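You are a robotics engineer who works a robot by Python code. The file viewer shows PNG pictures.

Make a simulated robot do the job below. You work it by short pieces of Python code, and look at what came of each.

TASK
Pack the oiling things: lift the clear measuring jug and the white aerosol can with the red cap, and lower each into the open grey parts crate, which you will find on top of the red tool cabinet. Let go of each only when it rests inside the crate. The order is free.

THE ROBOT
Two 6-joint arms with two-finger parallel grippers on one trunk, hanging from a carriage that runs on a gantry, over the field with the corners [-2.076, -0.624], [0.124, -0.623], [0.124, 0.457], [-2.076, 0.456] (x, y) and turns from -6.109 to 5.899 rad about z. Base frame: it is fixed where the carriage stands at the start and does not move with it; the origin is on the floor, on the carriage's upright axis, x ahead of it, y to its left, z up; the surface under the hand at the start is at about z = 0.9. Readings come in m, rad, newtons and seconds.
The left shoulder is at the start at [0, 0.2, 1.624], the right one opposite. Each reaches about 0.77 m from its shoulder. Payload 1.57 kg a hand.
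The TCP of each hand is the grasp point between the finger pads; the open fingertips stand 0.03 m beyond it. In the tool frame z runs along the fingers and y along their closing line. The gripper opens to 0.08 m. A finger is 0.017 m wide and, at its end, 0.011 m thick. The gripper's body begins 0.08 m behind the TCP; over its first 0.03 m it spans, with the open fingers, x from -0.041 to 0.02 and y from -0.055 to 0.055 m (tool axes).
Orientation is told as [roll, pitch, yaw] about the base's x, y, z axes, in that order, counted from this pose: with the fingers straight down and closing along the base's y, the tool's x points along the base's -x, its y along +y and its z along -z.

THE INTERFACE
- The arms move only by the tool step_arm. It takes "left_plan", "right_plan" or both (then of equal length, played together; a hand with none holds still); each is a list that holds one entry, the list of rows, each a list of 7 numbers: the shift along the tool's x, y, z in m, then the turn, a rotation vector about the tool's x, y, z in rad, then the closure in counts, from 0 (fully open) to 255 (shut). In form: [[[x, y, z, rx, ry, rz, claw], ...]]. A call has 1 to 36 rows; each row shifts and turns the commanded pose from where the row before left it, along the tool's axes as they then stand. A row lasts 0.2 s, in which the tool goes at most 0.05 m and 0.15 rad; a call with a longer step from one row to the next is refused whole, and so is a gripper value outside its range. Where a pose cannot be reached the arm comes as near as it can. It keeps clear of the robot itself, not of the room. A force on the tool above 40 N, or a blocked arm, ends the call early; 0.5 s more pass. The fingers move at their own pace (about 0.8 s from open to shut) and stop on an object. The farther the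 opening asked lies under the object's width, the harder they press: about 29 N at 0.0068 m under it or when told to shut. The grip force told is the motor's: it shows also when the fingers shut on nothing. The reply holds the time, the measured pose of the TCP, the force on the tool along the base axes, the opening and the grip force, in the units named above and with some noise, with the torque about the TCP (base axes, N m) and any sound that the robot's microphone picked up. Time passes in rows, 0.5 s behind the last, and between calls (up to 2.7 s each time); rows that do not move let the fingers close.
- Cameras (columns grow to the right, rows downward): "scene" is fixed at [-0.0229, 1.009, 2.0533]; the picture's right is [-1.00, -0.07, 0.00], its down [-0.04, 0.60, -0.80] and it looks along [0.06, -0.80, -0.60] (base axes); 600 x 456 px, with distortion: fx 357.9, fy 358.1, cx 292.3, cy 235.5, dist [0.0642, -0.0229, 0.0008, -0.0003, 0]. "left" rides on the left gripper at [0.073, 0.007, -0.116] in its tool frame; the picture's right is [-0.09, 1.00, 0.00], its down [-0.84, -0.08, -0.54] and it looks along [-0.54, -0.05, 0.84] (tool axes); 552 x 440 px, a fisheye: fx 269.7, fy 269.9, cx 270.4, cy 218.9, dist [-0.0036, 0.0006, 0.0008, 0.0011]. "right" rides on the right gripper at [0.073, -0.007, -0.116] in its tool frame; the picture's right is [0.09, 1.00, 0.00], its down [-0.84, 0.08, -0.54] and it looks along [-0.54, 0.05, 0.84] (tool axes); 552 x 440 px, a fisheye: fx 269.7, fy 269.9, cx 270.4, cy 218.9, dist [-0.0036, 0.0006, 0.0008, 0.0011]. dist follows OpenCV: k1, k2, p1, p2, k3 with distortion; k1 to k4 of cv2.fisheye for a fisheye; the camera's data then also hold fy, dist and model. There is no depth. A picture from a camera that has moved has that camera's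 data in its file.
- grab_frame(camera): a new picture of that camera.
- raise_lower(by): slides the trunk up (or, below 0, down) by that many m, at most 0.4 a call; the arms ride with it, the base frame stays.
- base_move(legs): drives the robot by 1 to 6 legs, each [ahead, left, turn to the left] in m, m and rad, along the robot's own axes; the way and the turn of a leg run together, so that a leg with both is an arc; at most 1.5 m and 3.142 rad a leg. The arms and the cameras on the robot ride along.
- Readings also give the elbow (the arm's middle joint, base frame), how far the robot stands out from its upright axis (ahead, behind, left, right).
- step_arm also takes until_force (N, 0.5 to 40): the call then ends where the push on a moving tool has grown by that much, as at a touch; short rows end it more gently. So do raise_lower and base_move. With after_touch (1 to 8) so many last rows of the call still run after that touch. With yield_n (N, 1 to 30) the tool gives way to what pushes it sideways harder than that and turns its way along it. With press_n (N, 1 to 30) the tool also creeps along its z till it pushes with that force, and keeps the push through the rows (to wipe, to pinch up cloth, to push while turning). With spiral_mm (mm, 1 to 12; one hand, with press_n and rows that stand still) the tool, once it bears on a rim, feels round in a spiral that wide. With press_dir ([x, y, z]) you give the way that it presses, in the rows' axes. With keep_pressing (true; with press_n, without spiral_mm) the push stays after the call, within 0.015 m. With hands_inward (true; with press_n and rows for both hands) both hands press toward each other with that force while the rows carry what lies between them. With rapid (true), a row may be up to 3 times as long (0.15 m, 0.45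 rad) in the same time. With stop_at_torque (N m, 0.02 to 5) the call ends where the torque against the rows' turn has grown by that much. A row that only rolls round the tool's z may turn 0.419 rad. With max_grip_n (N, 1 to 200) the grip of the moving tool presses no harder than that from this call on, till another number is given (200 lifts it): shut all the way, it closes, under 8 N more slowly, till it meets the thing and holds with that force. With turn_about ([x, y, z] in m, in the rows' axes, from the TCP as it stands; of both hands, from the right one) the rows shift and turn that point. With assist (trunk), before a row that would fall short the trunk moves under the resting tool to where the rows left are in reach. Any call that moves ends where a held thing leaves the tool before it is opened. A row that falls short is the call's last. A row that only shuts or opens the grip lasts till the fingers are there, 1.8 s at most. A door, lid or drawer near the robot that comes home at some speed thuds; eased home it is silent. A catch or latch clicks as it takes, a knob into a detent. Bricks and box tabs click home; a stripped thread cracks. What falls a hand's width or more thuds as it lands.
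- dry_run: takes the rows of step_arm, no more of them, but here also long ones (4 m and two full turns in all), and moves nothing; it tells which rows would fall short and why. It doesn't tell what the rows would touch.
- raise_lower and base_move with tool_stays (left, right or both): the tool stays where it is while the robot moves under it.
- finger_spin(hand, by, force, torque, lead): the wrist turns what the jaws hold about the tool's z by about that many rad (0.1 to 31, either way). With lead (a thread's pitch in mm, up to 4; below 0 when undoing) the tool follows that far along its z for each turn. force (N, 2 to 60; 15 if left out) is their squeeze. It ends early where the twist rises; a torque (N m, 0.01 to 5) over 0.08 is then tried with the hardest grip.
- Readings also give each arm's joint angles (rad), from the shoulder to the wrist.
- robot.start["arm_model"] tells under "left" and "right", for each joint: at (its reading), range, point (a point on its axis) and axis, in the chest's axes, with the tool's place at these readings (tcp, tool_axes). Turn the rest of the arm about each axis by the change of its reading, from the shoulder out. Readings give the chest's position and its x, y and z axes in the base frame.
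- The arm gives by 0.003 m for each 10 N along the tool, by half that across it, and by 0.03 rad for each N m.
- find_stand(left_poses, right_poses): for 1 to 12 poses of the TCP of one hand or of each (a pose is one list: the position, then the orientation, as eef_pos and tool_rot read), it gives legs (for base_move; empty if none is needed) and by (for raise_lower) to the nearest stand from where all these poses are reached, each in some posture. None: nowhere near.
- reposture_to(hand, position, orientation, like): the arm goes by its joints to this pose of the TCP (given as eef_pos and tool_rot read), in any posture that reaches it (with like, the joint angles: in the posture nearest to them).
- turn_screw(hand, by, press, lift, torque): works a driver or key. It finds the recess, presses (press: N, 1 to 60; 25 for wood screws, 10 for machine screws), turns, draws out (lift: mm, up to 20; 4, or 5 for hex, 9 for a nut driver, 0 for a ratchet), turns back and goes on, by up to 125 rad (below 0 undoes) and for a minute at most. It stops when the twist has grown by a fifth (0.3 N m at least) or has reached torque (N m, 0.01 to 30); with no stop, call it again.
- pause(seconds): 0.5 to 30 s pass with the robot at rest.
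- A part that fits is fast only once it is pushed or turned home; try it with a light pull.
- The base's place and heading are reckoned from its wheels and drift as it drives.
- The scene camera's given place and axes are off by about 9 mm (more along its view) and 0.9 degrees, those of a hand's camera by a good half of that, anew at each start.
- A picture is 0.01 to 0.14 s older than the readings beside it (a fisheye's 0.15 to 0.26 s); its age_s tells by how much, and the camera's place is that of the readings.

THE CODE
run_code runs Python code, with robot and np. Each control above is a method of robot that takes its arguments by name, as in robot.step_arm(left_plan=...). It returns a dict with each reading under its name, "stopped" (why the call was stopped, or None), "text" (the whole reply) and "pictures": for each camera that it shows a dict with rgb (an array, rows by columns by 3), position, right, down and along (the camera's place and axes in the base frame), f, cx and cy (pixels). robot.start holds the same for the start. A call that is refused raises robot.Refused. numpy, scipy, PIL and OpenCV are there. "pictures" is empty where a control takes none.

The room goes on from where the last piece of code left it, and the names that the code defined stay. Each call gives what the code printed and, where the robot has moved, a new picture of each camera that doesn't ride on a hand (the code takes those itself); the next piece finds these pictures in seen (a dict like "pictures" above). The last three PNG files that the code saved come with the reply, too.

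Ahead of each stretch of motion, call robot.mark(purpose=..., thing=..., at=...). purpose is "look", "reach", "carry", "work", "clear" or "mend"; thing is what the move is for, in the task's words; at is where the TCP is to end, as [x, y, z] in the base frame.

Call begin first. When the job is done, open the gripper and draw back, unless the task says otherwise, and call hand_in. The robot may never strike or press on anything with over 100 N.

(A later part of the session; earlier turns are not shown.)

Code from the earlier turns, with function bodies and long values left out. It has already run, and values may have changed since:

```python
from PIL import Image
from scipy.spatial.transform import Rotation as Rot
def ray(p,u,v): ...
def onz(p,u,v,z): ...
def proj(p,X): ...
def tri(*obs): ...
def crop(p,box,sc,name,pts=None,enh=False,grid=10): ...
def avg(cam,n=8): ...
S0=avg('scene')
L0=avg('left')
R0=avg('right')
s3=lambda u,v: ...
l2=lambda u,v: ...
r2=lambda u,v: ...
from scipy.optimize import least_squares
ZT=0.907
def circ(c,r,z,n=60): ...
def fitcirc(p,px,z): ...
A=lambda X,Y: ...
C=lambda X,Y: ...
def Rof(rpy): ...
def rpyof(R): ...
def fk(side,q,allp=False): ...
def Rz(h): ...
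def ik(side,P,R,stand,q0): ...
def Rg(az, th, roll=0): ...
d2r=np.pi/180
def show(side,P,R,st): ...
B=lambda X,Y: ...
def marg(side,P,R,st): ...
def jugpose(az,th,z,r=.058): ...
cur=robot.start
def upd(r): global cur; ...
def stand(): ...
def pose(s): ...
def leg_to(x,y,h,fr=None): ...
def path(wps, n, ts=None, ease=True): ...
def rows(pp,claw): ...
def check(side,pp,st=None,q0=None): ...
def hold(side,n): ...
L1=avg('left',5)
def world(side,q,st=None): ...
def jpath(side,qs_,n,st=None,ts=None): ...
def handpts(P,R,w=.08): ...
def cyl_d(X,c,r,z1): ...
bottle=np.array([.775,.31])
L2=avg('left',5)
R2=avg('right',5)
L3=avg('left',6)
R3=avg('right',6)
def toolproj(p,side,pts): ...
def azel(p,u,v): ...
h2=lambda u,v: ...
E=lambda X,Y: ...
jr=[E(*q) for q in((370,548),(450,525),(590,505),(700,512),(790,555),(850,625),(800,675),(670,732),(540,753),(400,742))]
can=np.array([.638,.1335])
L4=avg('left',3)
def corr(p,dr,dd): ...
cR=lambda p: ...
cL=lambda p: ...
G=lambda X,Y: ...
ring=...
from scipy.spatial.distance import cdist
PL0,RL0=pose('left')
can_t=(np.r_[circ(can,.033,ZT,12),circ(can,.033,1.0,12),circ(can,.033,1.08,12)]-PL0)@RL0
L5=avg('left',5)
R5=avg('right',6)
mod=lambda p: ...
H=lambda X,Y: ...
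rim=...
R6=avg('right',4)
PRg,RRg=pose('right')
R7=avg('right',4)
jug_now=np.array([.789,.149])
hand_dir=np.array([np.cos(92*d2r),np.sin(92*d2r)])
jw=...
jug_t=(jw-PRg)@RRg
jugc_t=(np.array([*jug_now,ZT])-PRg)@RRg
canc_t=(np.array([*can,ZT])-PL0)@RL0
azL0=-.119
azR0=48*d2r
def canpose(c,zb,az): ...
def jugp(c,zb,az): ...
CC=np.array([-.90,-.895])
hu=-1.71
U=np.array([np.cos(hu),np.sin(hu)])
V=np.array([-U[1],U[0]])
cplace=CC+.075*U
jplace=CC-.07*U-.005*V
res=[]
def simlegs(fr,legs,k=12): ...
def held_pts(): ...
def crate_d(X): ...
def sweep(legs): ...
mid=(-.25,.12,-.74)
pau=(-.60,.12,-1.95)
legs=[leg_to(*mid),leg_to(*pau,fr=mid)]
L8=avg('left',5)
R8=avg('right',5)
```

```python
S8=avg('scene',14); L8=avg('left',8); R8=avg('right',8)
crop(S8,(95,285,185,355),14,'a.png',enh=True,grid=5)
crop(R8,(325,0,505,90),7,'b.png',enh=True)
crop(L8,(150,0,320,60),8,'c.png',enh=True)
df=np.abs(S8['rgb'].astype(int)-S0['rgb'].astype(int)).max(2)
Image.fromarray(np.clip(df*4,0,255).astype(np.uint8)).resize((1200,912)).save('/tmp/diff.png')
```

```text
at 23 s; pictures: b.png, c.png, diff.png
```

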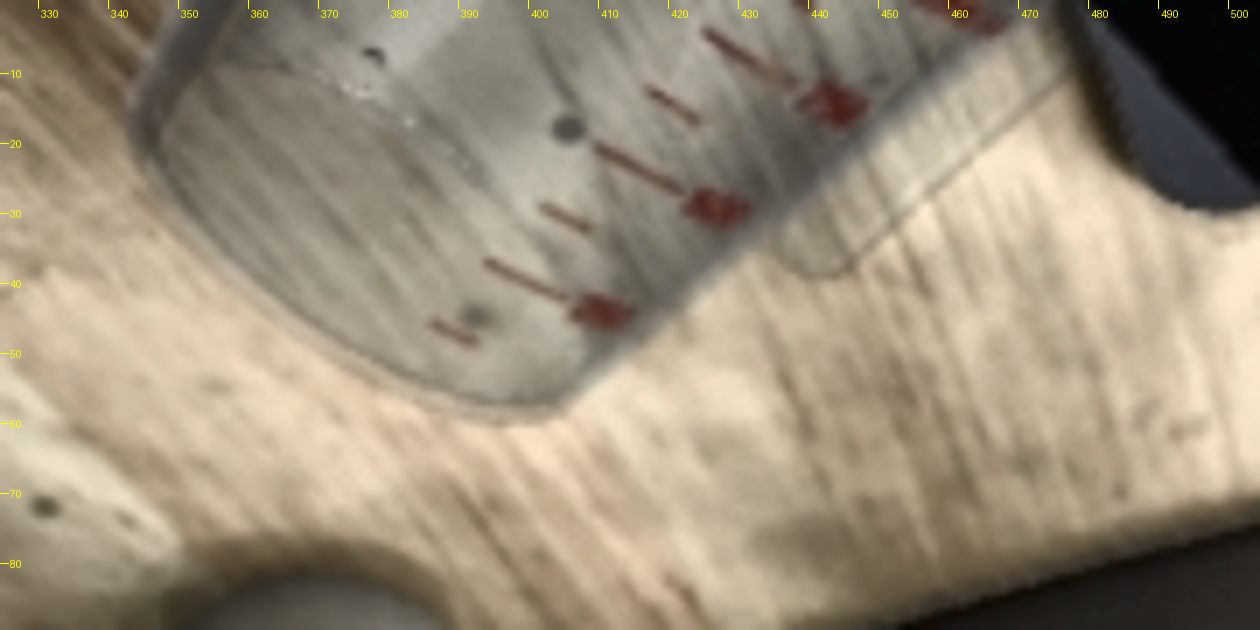

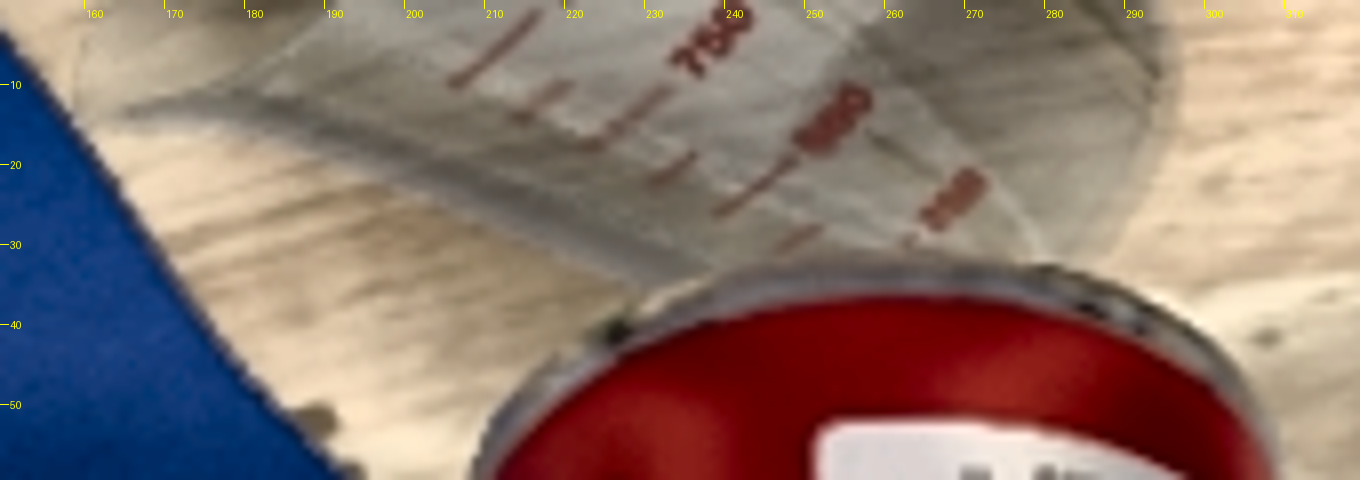

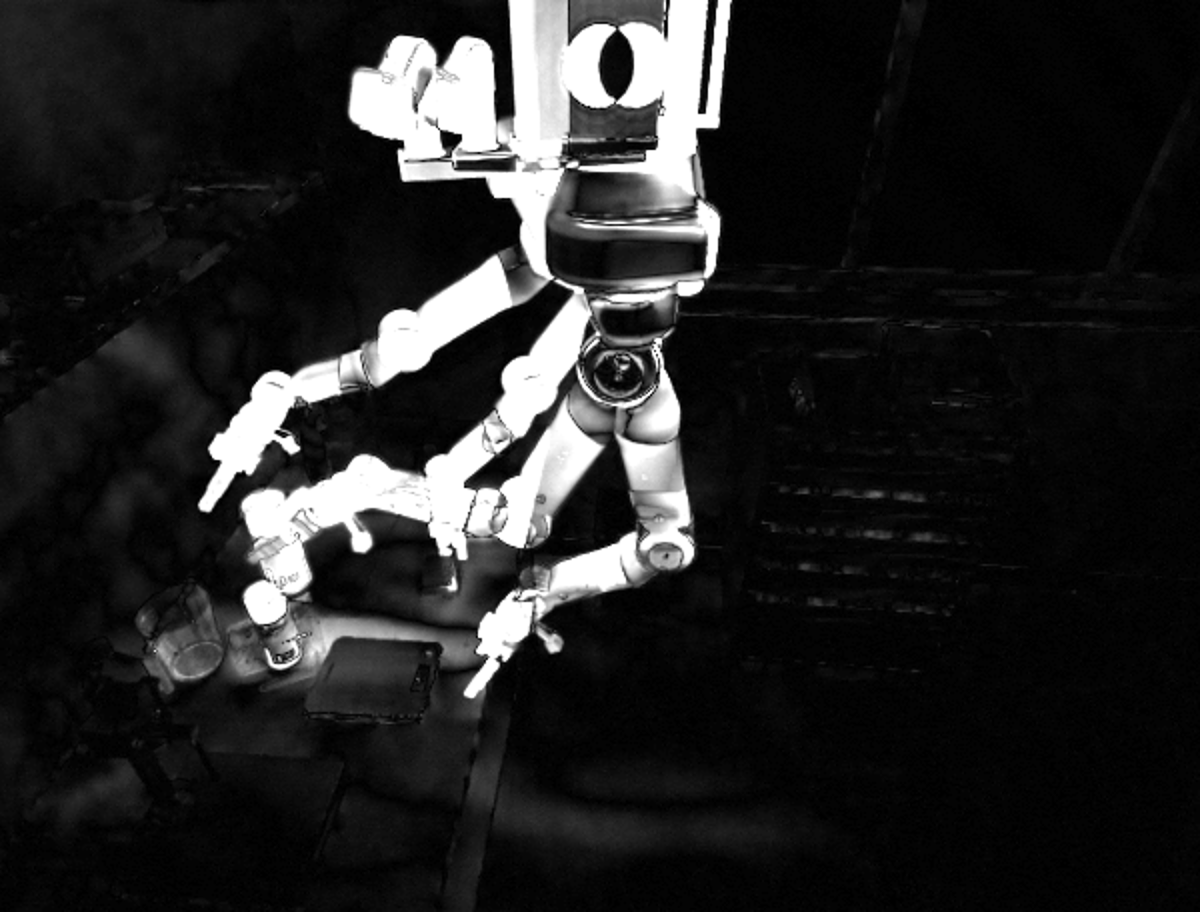

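View /tmp/diff.png

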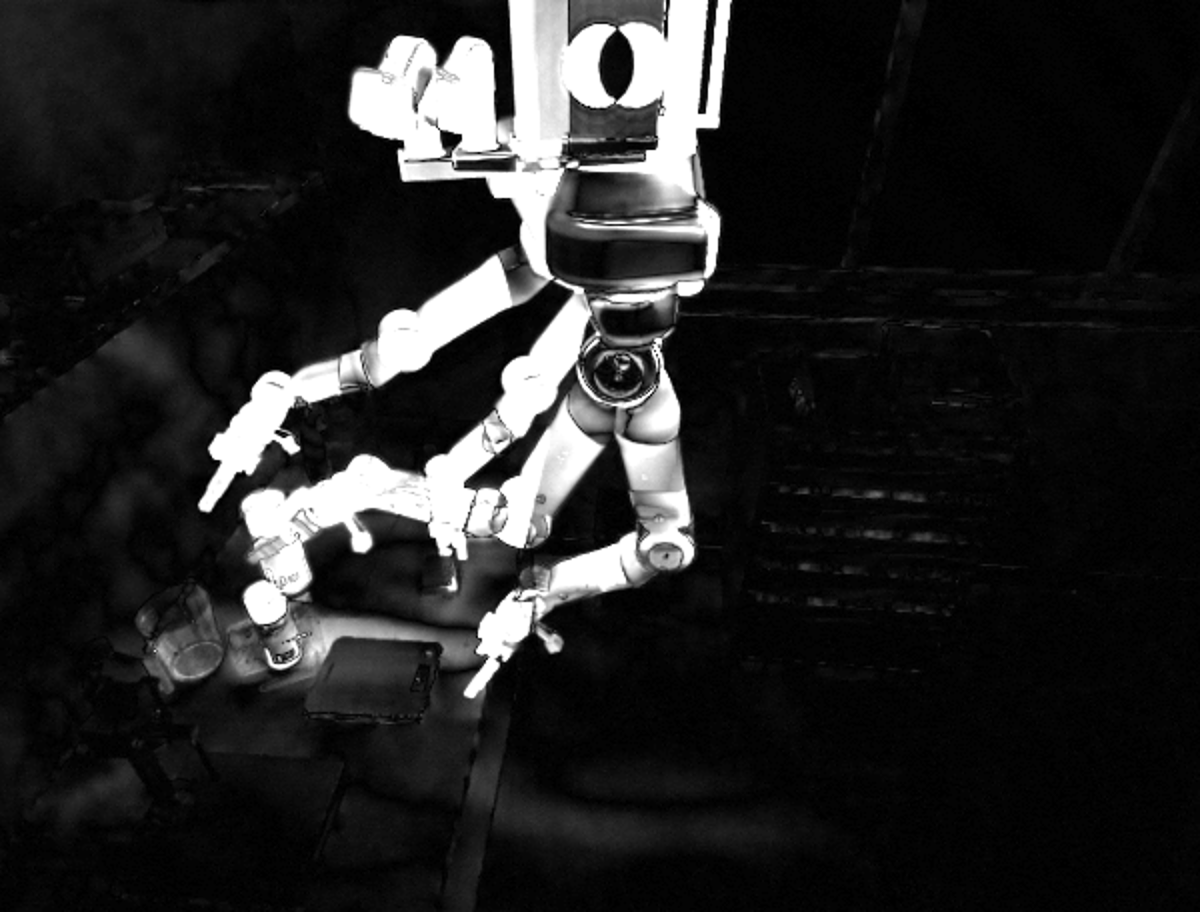

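View /workdir/runs/start0/a.png

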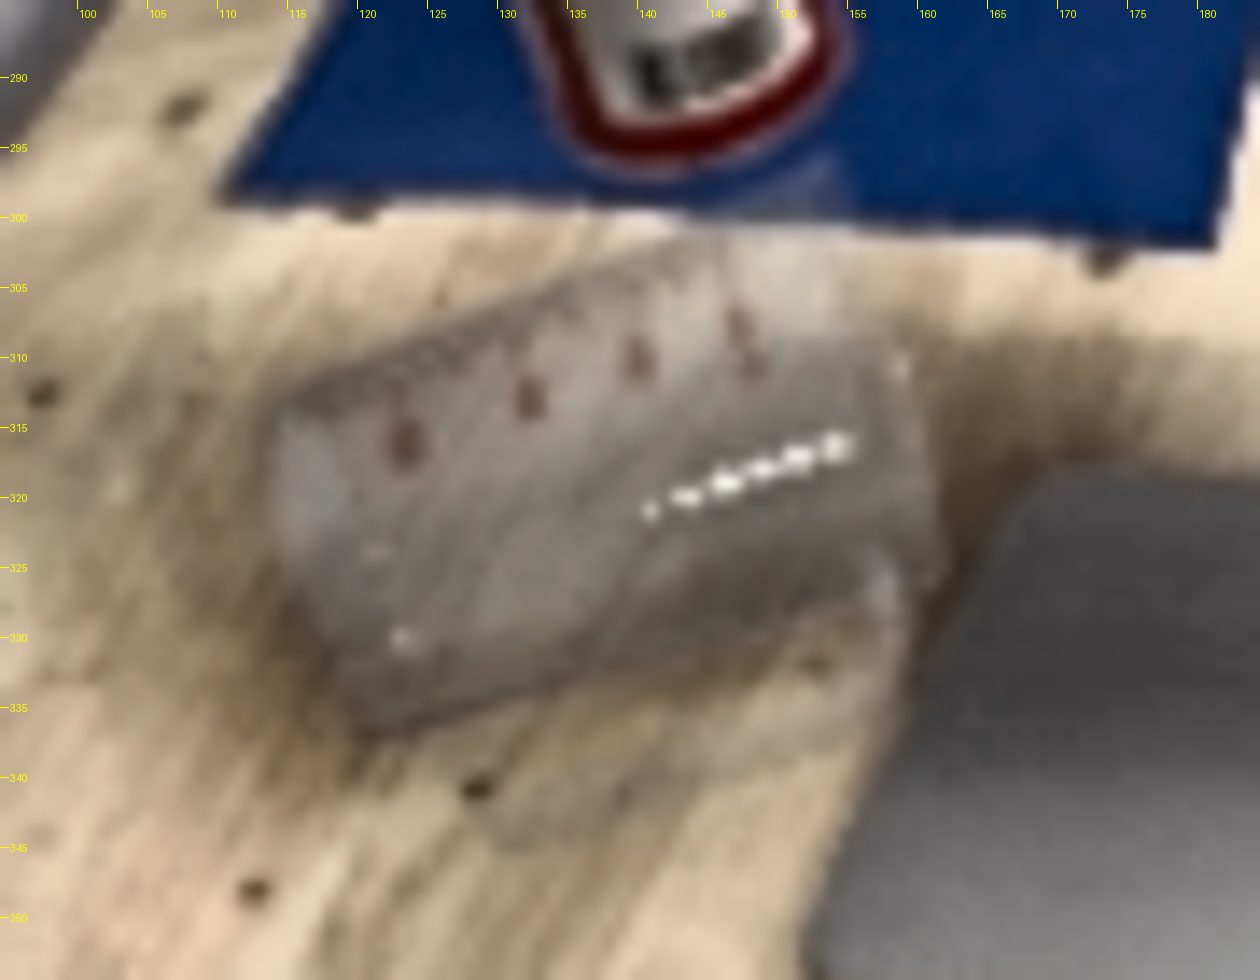

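```python
a_=lambda X,Y:(95+X/14-.5,285+Y/14-.5); b_=lambda X,Y:(325+X/7-.5,Y/7-.5); c_=lambda X,Y:(150+X/8-.5,Y/8-.5)
# --- small bundle adjustment of the three cameras' mount errors
def adj(p,x):
    q=dict(p); B_=np.array([p['right'],p['down'],p['along']],float).T
    q['position']=np.array(p['position'])+B_@x[:3]; B2=B_@Rot.from_rotvec(x[3:]).as_matrix()
    q['right'],q['down'],q['along']=B2.T; return q
h3=lambda u,v:((u+.5)/3-.5,(v+.5)/3-.5)
feats=[ # (on table?, observations)
 (1,[('L',L0,h2(431,589)),('L',L2,h2(426,82)),('L',L3,h2(430,251)),('L',L4,h2(394,332)),('L',L5,h2(222,316)),('L',L8,h2(394,129)),('R',R3,h2(642,59)),('S',S0,h3(335,895))]),
 (1,[('R',R0,h2(588,619)),('L',L3,h2(188,94)),('L',L1,h2(46,437)),('S',S0,h3(546,907))]),
 (1,[('L',L2,h2(209,160)),('L',L3,h2(203,307)),('L',L4,h2(141,387)),('L',L8,h2(191,203)),('S',S0,h3(418,762))]),
 (1,[('L',L3,h2(657,125)),('L',L4,h2(714,150)),('L',L5,h2(379,178)),('R',R6,h2(769,145)),('S',S8,a_(253,890)),('R',R8,b_(476,317))]),
 (1,[('L',L3,h2(558,60)),('L',L4,h2(562,11)),('L',L5,h2(244,116)),('R',R6,h2(851,46)),('S',S8,a_(476,790)),('R',R8,b_(569,129))]),
 (1,[('L',L0,h2(357,277)),('R',R0,h2(941,196)),('L',L1,h2(72,186))]),
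 (1,[('L',L0,h2(307,344)),('R',R0,h2(851,254)),('L',L1,h2(22,243))]),
 (1,[('L',L0,h2(610,314)),('R',R0,h2(1043,320)),('L',L1,h2(295,287))]),
 (1,[('R',R3,h2(740,105)),('R',R6,h2(236,45)),('R',R8,h2(514,45)),('S',S8,a_(42,395))]),
 (0,[('L',L0,h2(424,431)),('R',R0,h2(897,409)),('L',L1,h2(98,361)),('S',S0,h3(643,980))]),
 (0,[('L',L2,h2(797,240)),('L',L3,h2(822,487)),('L',L4,h2(896,645)),('L',L8,h2(758,277)),('R',R2,h2(998,246)),('R',R3,h2(986,493)),('R',R5,h2(632,526)),('R',R7,h2(651,328)),('R',R8,h2(746,415)),('S',S0,A(168,497))]),
]
X0=[tri(*[(p,*uv) for _,p,uv in o])[0] for _,o in feats]
def camtool(side):
    s=1 if side=='left' else -1; p=dict(L3 if side=='left' else R3)
    P,R=(np.array([0.5271,0.1444,1.0631]),Rof([0.003,-1.044,-0.13])) if side=='left' else (np.array([0.7243,-0.0686,1.098]),Rof([-0.004,-1.078,0.249]))
    p['position']=R.T@(p['position']-P)
    for k in('right','down','along'): p[k]=R.T@p[k]
    return p
CT={'L':camtool('left'),'R':camtool('right')}
scr={'L':[(279,718),(378,728),(671,721),(787,704)],'R':[(249,730),(395,757),(762,760),(875,741)]}
tips={'L':[((411,386),-.04,0),((417,428),-.04,1),((669,365),.04,0),((669,406),.04,1)],'R':[((458,344),-.026,0),((458,388),-.026,1),((645,362),.026,0),((637,408),.026,1)]}
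def resid(v):
    c={'L':v[0:6],'R':v[6:12],'S':v[12:18]}; zt=v[18]; sc=v[19:23]; tp=v[23:26]; Xs=v[26:].reshape(-1,3); r=[]
    for (ont,o),X in zip(feats,Xs):
        for k,p,uv in o: r+=list((proj(adj(p,c[k]),X)[0]-uv)/(.6 if k=='S' else 1.5))
        if ont: r.append((X[2]-zt)/.001)
    for k in 'LR':
        p=adj(CT[k],c[k])
        for uv,y in zip(scr[k],(-sc[2],-sc[3],sc[3],sc[2])): pass
        for uv,y,j in tips[k]: r+=list((proj(p,np.array([tp[j],y,tp[2]]))[0]-h2(*uv))/1.5)
        r+=list(c[k][:3]/.003)+list(c[k][3:]/.006)
    r+=list(c['S'][:3]/.008)+list(c['S'][3:]/.01)+list(sc)+[(tp[0]-.0075)/.002,(tp[1]+.0075)/.002,(tp[2]-.03)/.002]
    return np.array(r)
v0=np.r_[np.zeros(18),.907,np.zeros(4),.0075,-.0075,.03,np.ravel(X0)]
s=least_squares(resid,v0,loss='soft_l1',x_scale=.01); v=s.x
print('rms',np.sqrt(np.mean(s.fun**2)),'max',np.abs(s.fun).max()); print(v[:6],v[6:12],v[12:18],'zt',v[18],'tip',v[23:26]); print(v[26:].reshape(-1,3))
cL=lambda p:adj(p,v[0:6]); cR=lambda p:adj(p,v[6:12]); cS=lambda p:adj(p,v[12:18])
for nm,o in (('250',((403,442),(602,313),(955,200))),('500',((530,400),(716,208),(833,120))),('750',((638,360),(833,105),(712,40)))):
    print(nm,tri((cS(S8),*a_(*o[0])),(cR(R8),*b_(*o[1])),(cL(L8),*c_(*o[2]))))
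print('spout',tri((cS(S8),*a_(830,155)),(cL(L8),*c_(75,115))))
print('handle end',tri((cS(S8),*a_(495,825)),(cR(R8),*b_(815,258))))
print('upright jug: 1000',tri((cR(R5),*H(325,428)),(cR(R3),*G(215,876)),(cL(L2),*E(617,657))),'750',tri((cR(R5),*H(362,287)),(cR(R3),*G(228,742)),(cL(L2),*E(603,560))),'500',tri((cR(R5),*H(413,157)),(cR(R3),*G(230,603)),(cL(L2),*E(588,458))))
print('ring',fitcirc(cR(R3),ring,v[18]+.002))
for z in (1.043,1.046,1.049): print(z,fitcirc(cR(R5),rim,z),fitcirc(cL(L2),jr,z))
```

```text
rms 6.177068145886848 max 52.76229164186731
[ 0.003  -0.0034 -0.0028  0.0009 -0.0083  0.0017] [-0.0026  0.0013  0.0015  0.0036 -0.013  -0.0067] [-0.0004 -0.0008  0.0192 -0.0092 -0.0063 -0.0049] zt 0.8970365643465493 tip [ 0.007  -0.0079  0.0278]
[[ 0.8333 -0.0018  0.898 ]
 [ 0.5368 -0.0052  0.8967]
 [ 0.8422 -0.2996  0.897 ]
 [ 0.6926  0.206   0.8876]
 [ 0.6333  0.1528  0.8709]
 [ 0.2518  0.1239  0.8979]
 [ 0.2909  0.0811  0.8974]
 [ 0.2932  0.2312  0.8976]
 [ 0.849   0.0695  0.8972]
 [ 0.3547  0.1228  0.9177]
 [ 0.8003  0.3119  1.1281]]
250 (array([0.6634, 0.17  , 1.0057]), [0.003264958741899026, 0.0029781745534009675, 0.003646640661479545])
500 (array([0.6361, 0.1567, 1.0099]), [0.002055880157742182, 0.0024456896963269774, 0.003149145775310212])
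750 (array([0.6113, 0.1449, 1.0142]), [0.0019214068544536156, 0.002718207752104256, 0.003161304495811072])
spout (array([0.6041, 0.0498, 0.9941]), [0.00029964012138725707, 0.0002996401213871849])
handle end (array([0.6295, 0.227 , 0.9314]), [0.004410024649201787, 0.00441002464920178])
upright jug: 1000 (array([0.8603, 0.1639, 1.0205]), [0.002028413740079875, 0.001783216331750259, 0.0035177318880443274]) 750 (array([0.8575, 0.1627, 0.9944]), [0.002967859656389044, 0.002561007320927563, 0.004234235563502214]) 500 (array([0.8563, 0.1625, 0.9657]), [0.002845179484837626, 0.002146584283424328, 0.004039958891934788])
ring (array([0.7958, 0.1509, 0.0394]), np.float64(0.0010232149413708994))
1.043 (array([0.7998, 0.154 , 0.0608]), np.float64(0.0014691456495573851)) (array([0.8116, 0.1534, 0.0588]), np.float64(0.0027868442622297276))
1.046 (array([0.7938, 0.151 , 0.0582]), np.float64(0.0014061129590649465)) (array([0.8056, 0.1537, 0.058 ]), np.float64(0.002747247168644572))
1.049 (array([0.7879, 0.1479, 0.0556]), np.float64(0.0013430802687239007)) (array([0.7996, 0.1539, 0.0572]), np.float64(0.002707650074552058))
at 23 s; pictures: none, as the robot has not moved
```

```python
def report(v):
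    c={'L':v[0:6],'R':v[6:12],'S':v[12:18]}
    for (ont,o),X in zip(feats,v[26:].reshape(-1,3)):
        print(X,[(k,round(float(np.linalg.norm(proj(adj(p,c[k]),X)[0]-uv)),1)) for k,p,uv in o])
report(v)
feats[3]=(1,feats[3][1][:-1]); feats[4]=(1,feats[4][1][:-1])
s=least_squares(resid,v0,loss='soft_l1',x_scale=.01); v=s.x
print('rms',np.sqrt(np.mean(s.fun**2)),'max',np.abs(s.fun).max()); print(v[:6],v[6:12],v[12:18],'zt',v[18],'tip',v[23:26]); report(v)
```

```text
[ 0.8333 -0.0018  0.898 ] [('L', 1.7), ('L', 3.1), ('L', 1.5), ('L', 0.6), ('L', 0.8), ('L', 0.8), ('R', 0.7), ('S', 1.9)]
[ 0.5368 -0.0052  0.8967] [('R', 0.7), ('L', 2.3), ('L', 3.8), ('S', 1.9)]
[ 0.8422 -0.2996  0.897 ] [('L', 0.6), ('L', 1.7), ('L', 0.3), ('L', 0.6), ('S', 0.5)]
[0.6926 0.206  0.8876] [('L', 4.2), ('L', 5.3), ('L', 12.6), ('R', 36.7), ('S', 8.3), ('R', 16.0)]
[0.6333 0.1528 0.8709] [('L', 1.5), ('L', 16.6), ('L', 19.7), ('R', 79.2), ('S', 15.1), ('R', 35.7)]
[0.2518 0.1239 0.8979] [('L', 3.5), ('R', 2.1), ('L', 0.2)]
[0.2909 0.0811 0.8974] [('L', 2.7), ('R', 0.9), ('L', 0.1)]
[0.2932 0.2312 0.8976] [('L', 3.5), ('R', 1.9), ('L', 0.5)]
[0.849  0.0695 0.8972] [('R', 4.1), ('R', 2.2), ('R', 1.5), ('S', 0.2)]
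[0.3547 0.1228 0.9177] [('L', 4.1), ('R', 0.3), ('L', 1.7), ('S', 0.5)]
[0.8003 0.3119 1.1281] [('L', 1.8), ('L', 0.6), ('L', 0.9), ('L', 1.0), ('R', 0.7), ('R', 0.8), ('R', 1.1), ('R', 1.1), ('R', 1.7), ('S', 0.3)]
rms 6.172191289908556 max 55.21517579383114
[ 0.0024 -0.0032 -0.0032  0.0004 -0.0056  0.0005] [-0.0034  0.0008  0.0032  0.0005 -0.0076 -0.0031] [-0.0006 -0.0008  0.0195 -0.0089 -0.0069 -0.0059] zt 0.8977676013515776 tip [ 0.0068 -0.008   0.0276]
[ 0.8331 -0.001   0.899 ] [('L', 1.5), ('L', 3.0), ('L', 1.2), ('L', 0.3), ('L', 0.9), ('L', 0.8), ('R', 1.1), ('S', 1.7)]
[ 0.5366 -0.0048  0.8975] [('R', 0.5), ('L', 1.9), ('L', 3.7), ('S', 1.7)]
[ 0.843  -0.2992  0.8977] [('L', 0.7), ('L', 1.6), ('L', 0.2), ('L', 0.5), ('S', 0.4)]
[0.6922 0.2044 0.887 ] [('L', 2.8), ('L', 4.2), ('L', 11.3), ('R', 40.4), ('S', 8.9)]
[0.6349 0.1514 0.8694] [('L', 0.7), ('L', 17.0), ('L', 19.6), ('R', 82.8), ('S', 15.1)]
[0.2524 0.1236 0.8985] [('L', 2.9), ('R', 1.5), ('L', 0.1)]
[0.2916 0.081  0.8981] [('L', 2.2), ('R', 0.6), ('L', 0.3)]
[0.2937 0.2312 0.8983] [('L', 2.9), ('R', 1.7), ('L', 0.6)]
[0.8484 0.0718 0.898 ] [('R', 3.0), ('R', 1.8), ('R', 1.1), ('S', 0.2)]
[0.3554 0.1228 0.918 ] [('L', 4.0), ('R', 0.2), ('L', 1.7), ('S', 0.5)]
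[0.8001 0.3127 1.1287] [('L', 1.4), ('L', 0.8), ('L', 0.8), ('L', 1.3), ('R', 1.4), ('R', 0.4), ('R', 0.6), ('R', 1.0), ('R', 1.3), ('S', 0.4)]
at 23 s; pictures: none, as the robot has not moved
```

```python
for i in (3,4):
    print([(k,onz(adj(p,{'L':v[0:6],'R':v[6:12],'S':v[12:18]}[k]),*uv,.9)[:2].round(3)) for k,p,uv in feats[i][1]])
print([onz(cR(R8),*b_(*q),.9)[:2] for q in ((476,317),(569,129))])
feats=[f for i,f in enumerate(feats) if i not in (3,4)]
X0=[tri(*[(p,*uv) for _,p,uv in o])[0] for _,o in feats]
v0=np.r_[np.zeros(18),.907,np.zeros(4),.0075,-.0075,.03,np.ravel(X0)]
s=least_squares(resid,v0,loss='soft_l1',x_scale=.01); v=s.x
print('rms',np.sqrt(np.mean(s.fun**2)),'max',np.abs(s.fun).max()); print(v[:6],v[6:12],v[12:18],'zt',v[18],'tip',v[23:26]); report(v)
for nm,o in (('250',((403,442),(602,313),(955,200))),('500',((530,400),(716,208),(833,120))),('750',((638,360),(833,105),(712,40)))):
    print(nm,tri((cS(S8),*a_(*o[0])),(cR(R8),*b_(*o[1])),(cL(L8),*c_(*o[2]))))
print('spout',tri((cS(S8),*a_(830,155)),(cL(L8),*c_(75,115))))
print('handle end',tri((cS(S8),*a_(495,825)),(cR(R8),*b_(815,258))))
print('upright jug: 1000',tri((cR(R5),*H(325,428)),(cR(R3),*G(215,876)),(cL(L2),*E(617,657))),'750',tri((cR(R5),*H(362,287)),(cR(R3),*G(228,742)),(cL(L2),*E(603,560))),'500',tri((cR(R5),*H(413,157)),(cR(R3),*G(230,603)),(cL(L2),*E(588,458))))
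print('ring',fitcirc(cR(R3),ring,v[18]+.002))
for z in (1.043,1.046,1.049): print(z,fitcirc(cR(R5),rim,z),fitcirc(cL(L2),jr,z))
```

```text
[('L', array([0.666, 0.199])), ('L', array([0.666, 0.199])), ('L', array([0.667, 0.198])), ('R', array([0.705, 0.232])), ('S', array([0.707, 0.23 ]))]
[('L', array([0.594, 0.154])), ('L', array([0.593, 0.154])), ('L', array([0.594, 0.154])), ('R', array([0.661, 0.198])), ('S', array([0.663, 0.196]))]
[array([0.7042, 0.2292]), array([0.6607, 0.1951])]
rms 0.6529381888375217 max 2.2999953786854506
[ 0.0009 -0.0028 -0.0063  0.0009 -0.0013 -0.0056] [-0.0045  0.0003  0.0069 -0.0023 -0.0006 -0.0034] [-0.0012  0.0007  0.0103 -0.0082 -0.0054 -0.005 ] zt 0.9001608188898254 tip [ 0.0069 -0.0076  0.0268]
[ 0.8321 -0.0013  0.9007] [('L', 0.9), ('L', 1.9), ('L', 1.1), ('L', 0.6), ('L', 1.2), ('L', 0.4), ('R', 2.3), ('S', 0.8)]
[ 0.533  -0.0041  0.8997] [('R', 0.7), ('L', 1.1), ('L', 2.5), ('S', 0.6)]
[ 0.8422 -0.2989  0.9001] [('L', 1.3), ('L', 1.3), ('L', 0.1), ('L', 0.2), ('S', 0.1)]
[0.2528 0.1213 0.9002] [('L', 0.9), ('R', 0.3), ('L', 0.4)]
[0.2921 0.0788 0.9001] [('L', 0.7), ('R', 0.3), ('L', 0.5)]
[0.293  0.2298 0.9002] [('L', 0.9), ('R', 0.1), ('L', 0.8)]
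[0.8488 0.075  0.9001] [('R', 1.3), ('R', 0.8), ('R', 1.0), ('S', 0.2)]
[0.3563 0.1224 0.9177] [('L', 3.4), ('R', 0.7), ('L', 2.4), ('S', 0.2)]
[0.8017 0.3156 1.1283] [('L', 0.7), ('L', 0.9), ('L', 2.0), ('L', 2.8), ('R', 1.4), ('R', 0.6), ('R', 0.8), ('R', 0.7), ('R', 1.3), ('S', 0.4)]
250 (array([0.6649, 0.1712, 1.0047]), [0.0038591382313437977, 0.0006444593124547743, 0.003326259675120918])
500 (array([0.6376, 0.1576, 1.0087]), [0.0023767862267246977, 0.00035806807902773993, 0.002477417307552597])
750 (array([0.6129, 0.1456, 1.0129]), [0.0023473768352862854, 0.0002843864530007335, 0.002299482058892299])
spout (array([0.6156, 0.0371, 0.9768]), [0.00030016365099131396, 0.0003001636509911249])
handle end (array([0.6311, 0.2308, 0.9319]), [0.004311456616536903, 0.004311456616537084])
upright jug: 1000 (array([0.858 , 0.1648, 1.022 ]), [0.0018929212020747951, 0.0006948203849042634, 0.0016384802317420152]) 750 (array([0.8555, 0.1637, 0.9961]), [0.0008138738367740424, 0.0006944662393205252, 0.0015011781443952106]) 500 (array([0.8544, 0.1636, 0.9677]), [0.000699535066541398, 0.0004376023759019926, 0.0008821071273863242])
ring (array([0.797 , 0.1514, 0.0392]), np.float64(0.0008335093909979663))
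1.043 (array([0.8022, 0.1583, 0.0603]), np.float64(0.001528335709537705)) (array([0.8077, 0.153 , 0.0588]), np.float64(0.0027435773054844056))
1.046 (array([0.7963, 0.1552, 0.0577]), np.float64(0.0014616976640507637)) (array([0.8018, 0.1532, 0.058 ]), np.float64(0.0027046451157084483))
1.049 (array([0.7903, 0.152 , 0.055 ]), np.float64(0.0013950596186367847)) (array([0.7958, 0.1535, 0.0572]), np.float64(0.0026657129255327275))
at 23 s; pictures: none, as the robot has not moved
```

```python
ZT=.900; HJ=.146; rj=lambda h:.0445+(.058-.0445)*h/HJ
# jug frame: z = axis (bottom to mouth), x = toward the handle
def jpt(ang,h,r=None): r=rj(h) if r is None else r; return np.array([r*np.cos(ang*d2r),r*np.sin(ang*d2r),h])
def jmodel():
    a=np.arange(0,360,8)
    return np.array([jpt(x,HJ) for x in a]+[jpt(x,.004) for x in a]+[jpt(180,HJ,.075)]+[jpt(0,h,.086+.009*(h-.035)/.09) for h in np.linspace(.035,.125,10)]+[jpt(0,.13,r) for r in (.06,.07,.08,.09)])
obs3=[(jpt(-81,.037),np.array([0.6649,0.1712,1.0047])),(jpt(-81,.068),np.array([0.6376,0.1576,1.0087])),(jpt(-81,.096),np.array([0.6129,0.1456,1.0129]))]
sil=[(cS(S8),a_(*q)) for q in ((330,378),(500,315),(650,255),(400,735),(550,690),(750,635))]+[(cR(R8),b_(*q)) for q in ((175,35),(600,380),(740,255),(950,75))]+[(cL(L8),c_(*q)) for q in ((400,190),(600,270))]
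def coned(p,uv,c,R):
    o,d=ray(p,*uv); o=R.T@(o-c); d=R.T@d; t=np.linspace(0,2,4001)[:,None]; X=o+t*d
    m=(X[:,2]>-.05)&(X[:,2]<.2); return (np.hypot(X[m,0],X[m,1])-rj(X[m,2])).min()
def jres(w):
    c=w[:3]; R=Rot.from_rotvec(w[3:]).as_matrix(); r=[]
    for a,b in obs3: r+=list((c+R@a-b)/.003)
    for p,uv in sil: r.append(coned(p,uv,c,R)/.002)
    r+=list((proj(cS(S8),c+R@jpt(180,HJ,.075))[0]-a_(830,155))/1.)
    r+=list((proj(cS(S8),c+R@jpt(0,.04,.087))[0]-a_(510,822))/1.)
    r+=list((proj(cR(R8),c+R@jpt(0,.04,.087))[0]-b_(815,255))/3.)
    for h in (.01,HJ): r.append(((c+R@[0,0,h])[2]-rj(h)-ZT)/.002)
    return np.array(r)
zj=-np.array([np.cos(.5),np.sin(.5),-.09]); zj/=np.linalg.norm(zj); xj=np.array([-np.sin(.5),np.cos(.5),-.45]); xj-=zj*(xj@zj); xj/=np.linalg.norm(xj)
s=least_squares(jres,np.r_[.71,.16,.945,Rot.from_matrix(np.c_[xj,np.cross(zj,xj),zj]).as_rotvec()],diff_step=1e-3,x_scale=.01)
JC=s.x[:3]; JR=Rot.from_rotvec(s.x[3:]).as_matrix(); print(s.fun.round(1)); print(JC,JR,'mouth',JC+JR@[0,0,HJ],'axis az',np.degrees(np.arctan2(-JR[1,2],-JR[0,2])))
M=JC+jmodel()@JR.T
crop(S8,(95,285,185,355),14,'a.png',enh=True,grid=5,pts=proj(cS(S8),M))
crop(R8,(325,0,505,90),7,'b.png',enh=True,pts=proj(cR(R8),M))
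print('gauge probe top',tri((cL(L5),*h2(1046,690)),(cR(R8),*h2(1068,483)),(cS(S0),*A(597,858))),'probe tip',tri((cL(L5),*h2(1048,412)),(cR(R8),*h2(1047,358))))
print('gauge knob',tri((cL(L8),*h2(990,282)),(cR(R8),*h2(972,502))),'plate corners',[onz(cS(S0),*h3(*q),.95) for q in ((520,1140),(290,1128),(452,1335))],tri((cL(L1),*h2(483,520)),(cS(S0),*h3(520,1140))))
print('scale corners',[onz(cS(S0),*h3(*q),.918) for q in ((505,955),(458,1062),(635,1075),(665,965))])
```

```text
[ 0.9  0.2 -1.9  0.8  0.2 -1.7  0.8 -0.  -1.7  1.4  0.1 -0.6  1.   0.5
  0.5  1.8  1.3  0.9  0.5  1.5  1.6  0.1  0.3  0.8 -1.3 -0.2  0.7  3.8
  1.7]
[0.7061 0.1728 0.9524] [[-0.4801  0.0516 -0.8757]
 [ 0.8497 -0.2205 -0.4789]
 [-0.2178 -0.974   0.062 ]] mouth [0.5782 0.1029 0.9614] axis az 28.673151222920467
gauge probe top (array([0.5583, 0.4656, 1.1659]), [0.0009749392168133229, 0.0012227558855249176, 0.00045384803945262614]) probe tip (array([0.5597, 0.4657, 1.0552]), [0.0004766782952159427, 0.0004766782952156051])
gauge knob (array([0.6463, 0.4102, 1.184 ]), [7.218586336917212e-05, 7.218586336886237e-05]) plate corners [array([0.4226, 0.3697, 0.95  ]), array([0.6773, 0.3721, 0.95  ]), array([0.4162, 0.5648, 0.95  ])] (array([0.4252, 0.366 , 0.9435]), [1.7355227710764535e-06, 1.7355227710601131e-06])
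scale corners [array([0.548 , 0.0968, 0.918 ]), array([0.5447, 0.2586, 0.918 ]), array([0.3293, 0.2612, 0.918 ]), array([0.3337, 0.0977, 0.918 ])]
at 23 s; pictures: a.png, b.png
```

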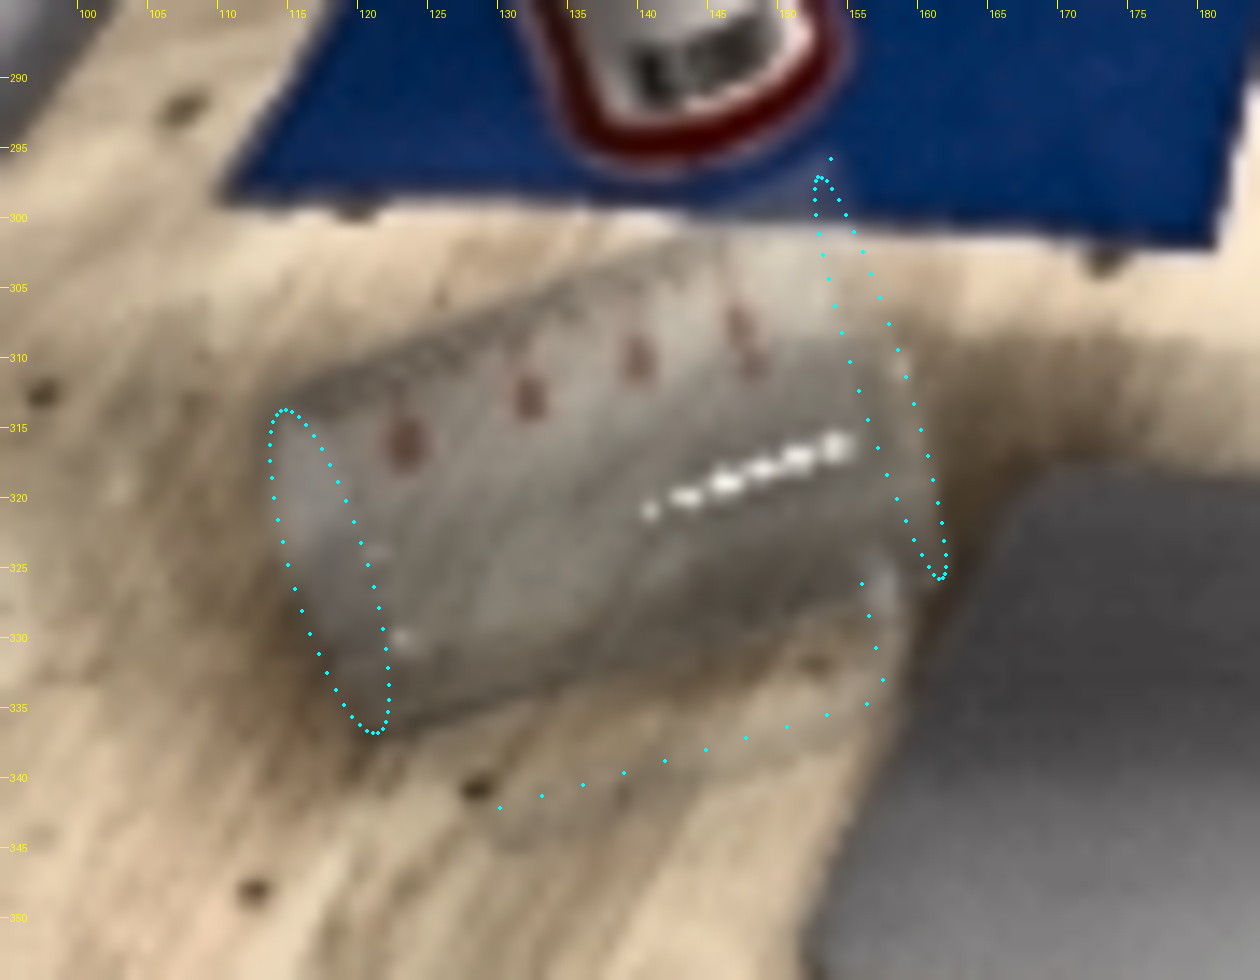

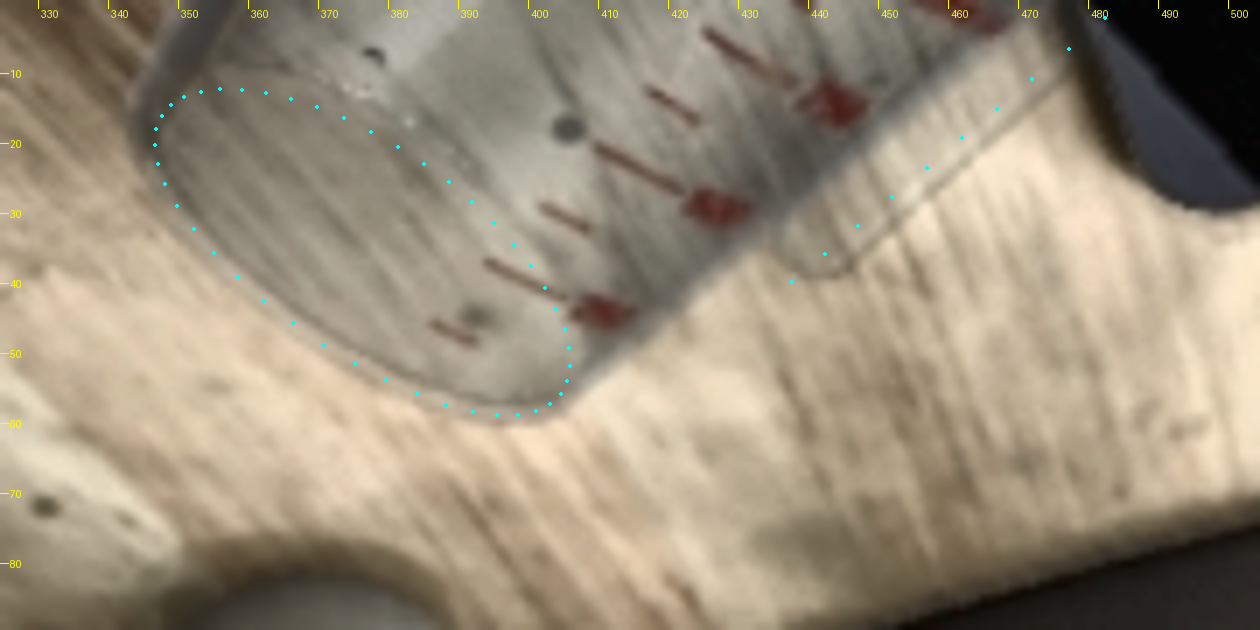

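```python
def lying(depth,az=28.7*d2r,sl=9.5*d2r,top=np.array([.581,.105,1.018])):
    z=np.array([np.cos(az)*np.cos(sl),np.sin(az)*np.cos(sl),-np.sin(sl)]); y=np.array([0,0,1.])-z*z[2]; y/=np.linalg.norm(y)
    return top+z*depth,np.c_[np.cross(y,z),y,z]
print(lying(.04))
st=stand(); print(st)
for tz in (1.43,1.44,1.45,1.46):
    for dp in (-.06,-.01,.04):
        q,e,m=ik('right',*lying(dp),(*st[:3],tz),[0.2,.3,0,1.,0,.4,1.5]); q2,e2,m2=ik('right',*lying(dp),(*st[:3],tz),[0.2,.3,0,1.,0,.4,-1.5])
        if e2<e: q,e=q2,e2
        print(tz,dp,q.round(2),round(e,4))
```

```text
(array([0.6156, 0.1239, 1.0114]), array([[-0.4802,  0.1448,  0.8651],
       [ 0.8771,  0.0793,  0.4736],
       [-0.    ,  0.9863, -0.165 ]]))
(np.float64(0.0634), np.float64(0.0138), np.float64(0.33332425808011557), np.float64(1.6312))
1.43 -0.06 [-0.28 -0.04  0.    1.49  1.97  0.12 -0.39] 0.0
1.43 -0.01 [-0.26  0.14  0.    1.23  1.27  0.1   0.31] 0.0
1.43 0.04 [-0.25  0.37  0.    0.86  0.42  0.19  1.17] 0.0
1.44 -0.06 [-0.28 -0.03  0.    1.43  1.59  0.11 -0.01] 0.0
1.44 -0.01 [-0.26  0.16  0.    1.17  0.87  0.12  0.72] 0.0
1.44 0.04 [-0.25  0.4   0.    0.76  0.32  0.26  1.28] 0.0
1.45 -0.06 [-0.28 -0.02  0.    1.38  1.2   0.12  0.39] 0.0
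1.45 -0.01 [-0.26  0.17  0.    1.1   0.62  0.16  0.97] 0.0
1.45 0.04 [-0.25  0.44  0.    0.63  0.24  0.34  1.36] 0.0
1.46 -0.06 [-0.28 -0.    0.    1.32  0.89  0.14  0.7 ] 0.0
1.46 -0.01 [-0.26  0.2   0.    1.02  0.46  0.21  1.13] 0.0
1.46 0.04 [-0.25  0.52  0.    0.43  0.18  0.46  1.42] 0.0
at 23 s; pictures: none, as the robot has not moved
```

```python
TZ=1.455; DZ2=st[3]-TZ; stM=(*st[:3],TZ)
Rpre2=(lying(-.065)[0]+[0,0,-.004],lying(0,az=32*d2r,sl=3*d2r)[1])
qp,e,m=ik('right',*Rpre2,stM,[-.28,0,0,1.3,.3,.25,1.3]); print(qp,e)
q0=np.array(cur['right_joint angles'])
n=14
ppR=jpath('right',[q0,qp],n)
qL0=np.array(cur['left_joint angles']); qL1=qL0.copy(); qL1[0]+=.27
PL,RL=pose('left'); sl_=np.array([st[0],st[1],0])+Rz(st[2])@[0,.1996,0]
def yawed(P,R,piv,a): return piv+Rz(a)@(P-piv),Rz(a)@R
u=np.linspace(0,1,8); u=.35*u+.65*u*u*(3-2*u)
ppL=[yawed(PL,RL,sl_,.27*t) for t in u]; ppL=[(p[0]-[0,0,.003*t],p[1]) for p,t in zip(ppL,u)]; ppL+=[ppL[-1]]*(n-7)
check('left',ppL); check('right',ppR)
print(np.array([p[0] for p in ppR])); print(ppL[-1][0])
print('hands',[round(float(cdist(np.r_[handpts(*a),a[0]+can_t@a[1].T],handpts(*b,.052)).min()),3) for a,b in zip(ppL,ppR)])
gauge=np.array([[.559,.466,z] for z in np.linspace(1.05,1.18,6)]+[[.646,.405,1.184],[.63,.43,1.2]])
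print('gauge',cdist(gauge,np.r_[handpts(*ppL[-1],.065),ppL[-1][0]+can_t@ppL[-1][1].T]).min())
print(robot.dry_run(left_plan=[rows(ppL,255)],right_plan=[rows(ppR,90)])['text'])
```

```text
[-0.2306  0.0081  0.      1.194   0.0171  0.3164  1.5549] 4.505595343163145e-09
left max err 0.0001 margins [0.   0.   0.   0.   0.01 0.01 0.01 0.01 0.01 0.01 0.01 0.01 0.01 0.01
 0.01] step 0.028 0.051 q end [-0.08  0.35  0.    1.51  0.09 -0.95 -0.1 ]
right max err 0.0000 margins [0.21 0.23 0.27 0.32 0.38 0.44 0.51 0.58 0.64 0.71 0.78 0.83 0.88 0.92
 0.94] step 0.022 0.181 q end [-0.23  0.01  0.    1.19  0.02  0.32  1.55]
[[0.7172 0.0618 1.2375]
 [0.7155 0.0641 1.2312]
 [0.7123 0.0674 1.2225]
 [0.707  0.0713 1.2125]
 [0.6989 0.0752 1.2023]
 [0.6877 0.0789 1.1931]
 [0.6732 0.0819 1.1858]
 [0.6557 0.0839 1.181 ]
 [0.6357 0.0848 1.179 ]
 [0.6141 0.0846 1.1796]
 [0.5919 0.0832 1.1825]
 [0.5704 0.0811 1.187 ]
 [0.5512 0.0786 1.1922]
 [0.5355 0.0761 1.1972]
 [0.5248 0.0742 1.2009]]
[0.5331 0.3238 1.2571]
hands [0.084, 0.085, 0.091, 0.104, 0.121, 0.14, 0.157, 0.167, 0.168, 0.163, 0.159, 0.159, 0.16, 0.165, 0.168]
gauge 0.10365835465006167
every row is in reach
at 23 s; pictures: scene
```

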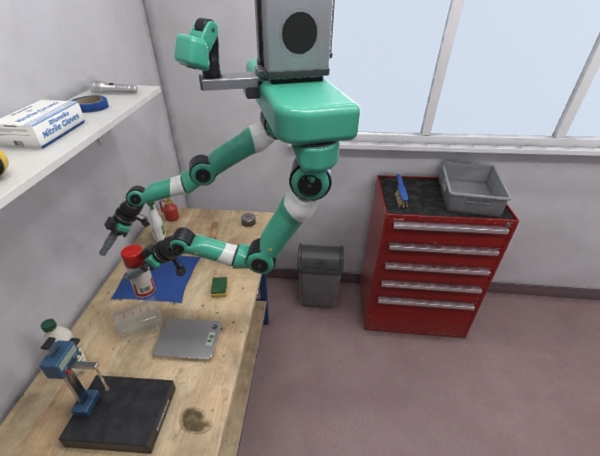

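```python
n=18
ppR=jpath('right',[q0,qp],n); ppL=ppL[:8]+[ppL[-1]]*(n-7)
d=robot.dry_run(left_plan=[rows(ppL,255)],right_plan=[rows(ppR,80)])['text']; print(d); assert 'every row' in d
robot.mark(purpose='mend',thing='clear measuring jug',at=[float(x) for x in lying(.04)[0]])
r=upd(robot.step_arm(left_plan=[rows(ppL,255)],right_plan=[rows(ppR,80)]))
PR,RR=pose('right'); print(PR-ppR[-1][0],Rot.from_matrix(RR@ppR[-1][1].T).as_rotvec())
R9=avg('right',4)
ok=r['stopped'] is None and np.linalg.norm(PR-ppR[-1][0])<.012 and abs(r['right_joint angles'][5]-qp[5])<.15 and r['left_grip_width']>.06
if ok:
    r=upd(robot.raise_lower(by=-DZ2))
R10=avg('right',8); L10=avg('left',6)
Image.fromarray(R10['rgb']).resize((1104,880),Image.LANCZOS).save('a.png')
crop(R10,(200,100,440,320),5,'b.png',enh=True,pts=proj(cR(R10),M),grid=20)
```

```text
every row is in reach
stopped: None | t 27.0 | stand [0.0635 0.0138 0.3334 1.6312]
  left [0.5328, 0.3236, 1.2548] [-0.003, -0.916, 0.164] F [-0.3, 0.5, -3.0] M [0.03, 0.01, 0.0] w 0.0653 28.6 q [-0.08, 0.351, 0.0, 1.504, 0.089, -0.946, -0.108]
  right [0.5254, 0.0717, 1.2013] [1.521, 0.001, -1.011] F [0.2, -0.2, -0.1] M [-0.03, 0.01, 0.0] w 0.0544 0.0 q [-0.223, 0.009, 0.0, 1.189, -0.01, 0.323, 1.58]
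  > left joints allow a turn about the tool's z of: [2.793, -2.967]
  > right joints allow a turn about the tool's z of: [1.396, -4.538]
[ 0.0006 -0.0025  0.0004] [ 0.0022 -0.0016  0.0013]
stopped: None | t 29.6 | stand [0.0642 0.0138 0.3333 1.4565]
  left [0.5319, 0.3227, 1.0804] [-0.003, -0.916, 0.164] F [-0.2, 0.3, -3.2] M [-0.02, -0.03, 0.0] w 0.0653 28.8 q [-0.08, 0.349, 0.0, 1.506, 0.089, -0.946, -0.106]
  right [0.525, 0.071, 1.026] [1.521, -0.001, -1.011] F [0.0, -0.5, 0.3] M [-0.03, 0.02, -0.01] w 0.0544 0.0 q [-0.223, 0.007, 0.0, 1.19, -0.01, 0.323, 1.58]
at 30 s; pictures: scene, a.png, b.png
```

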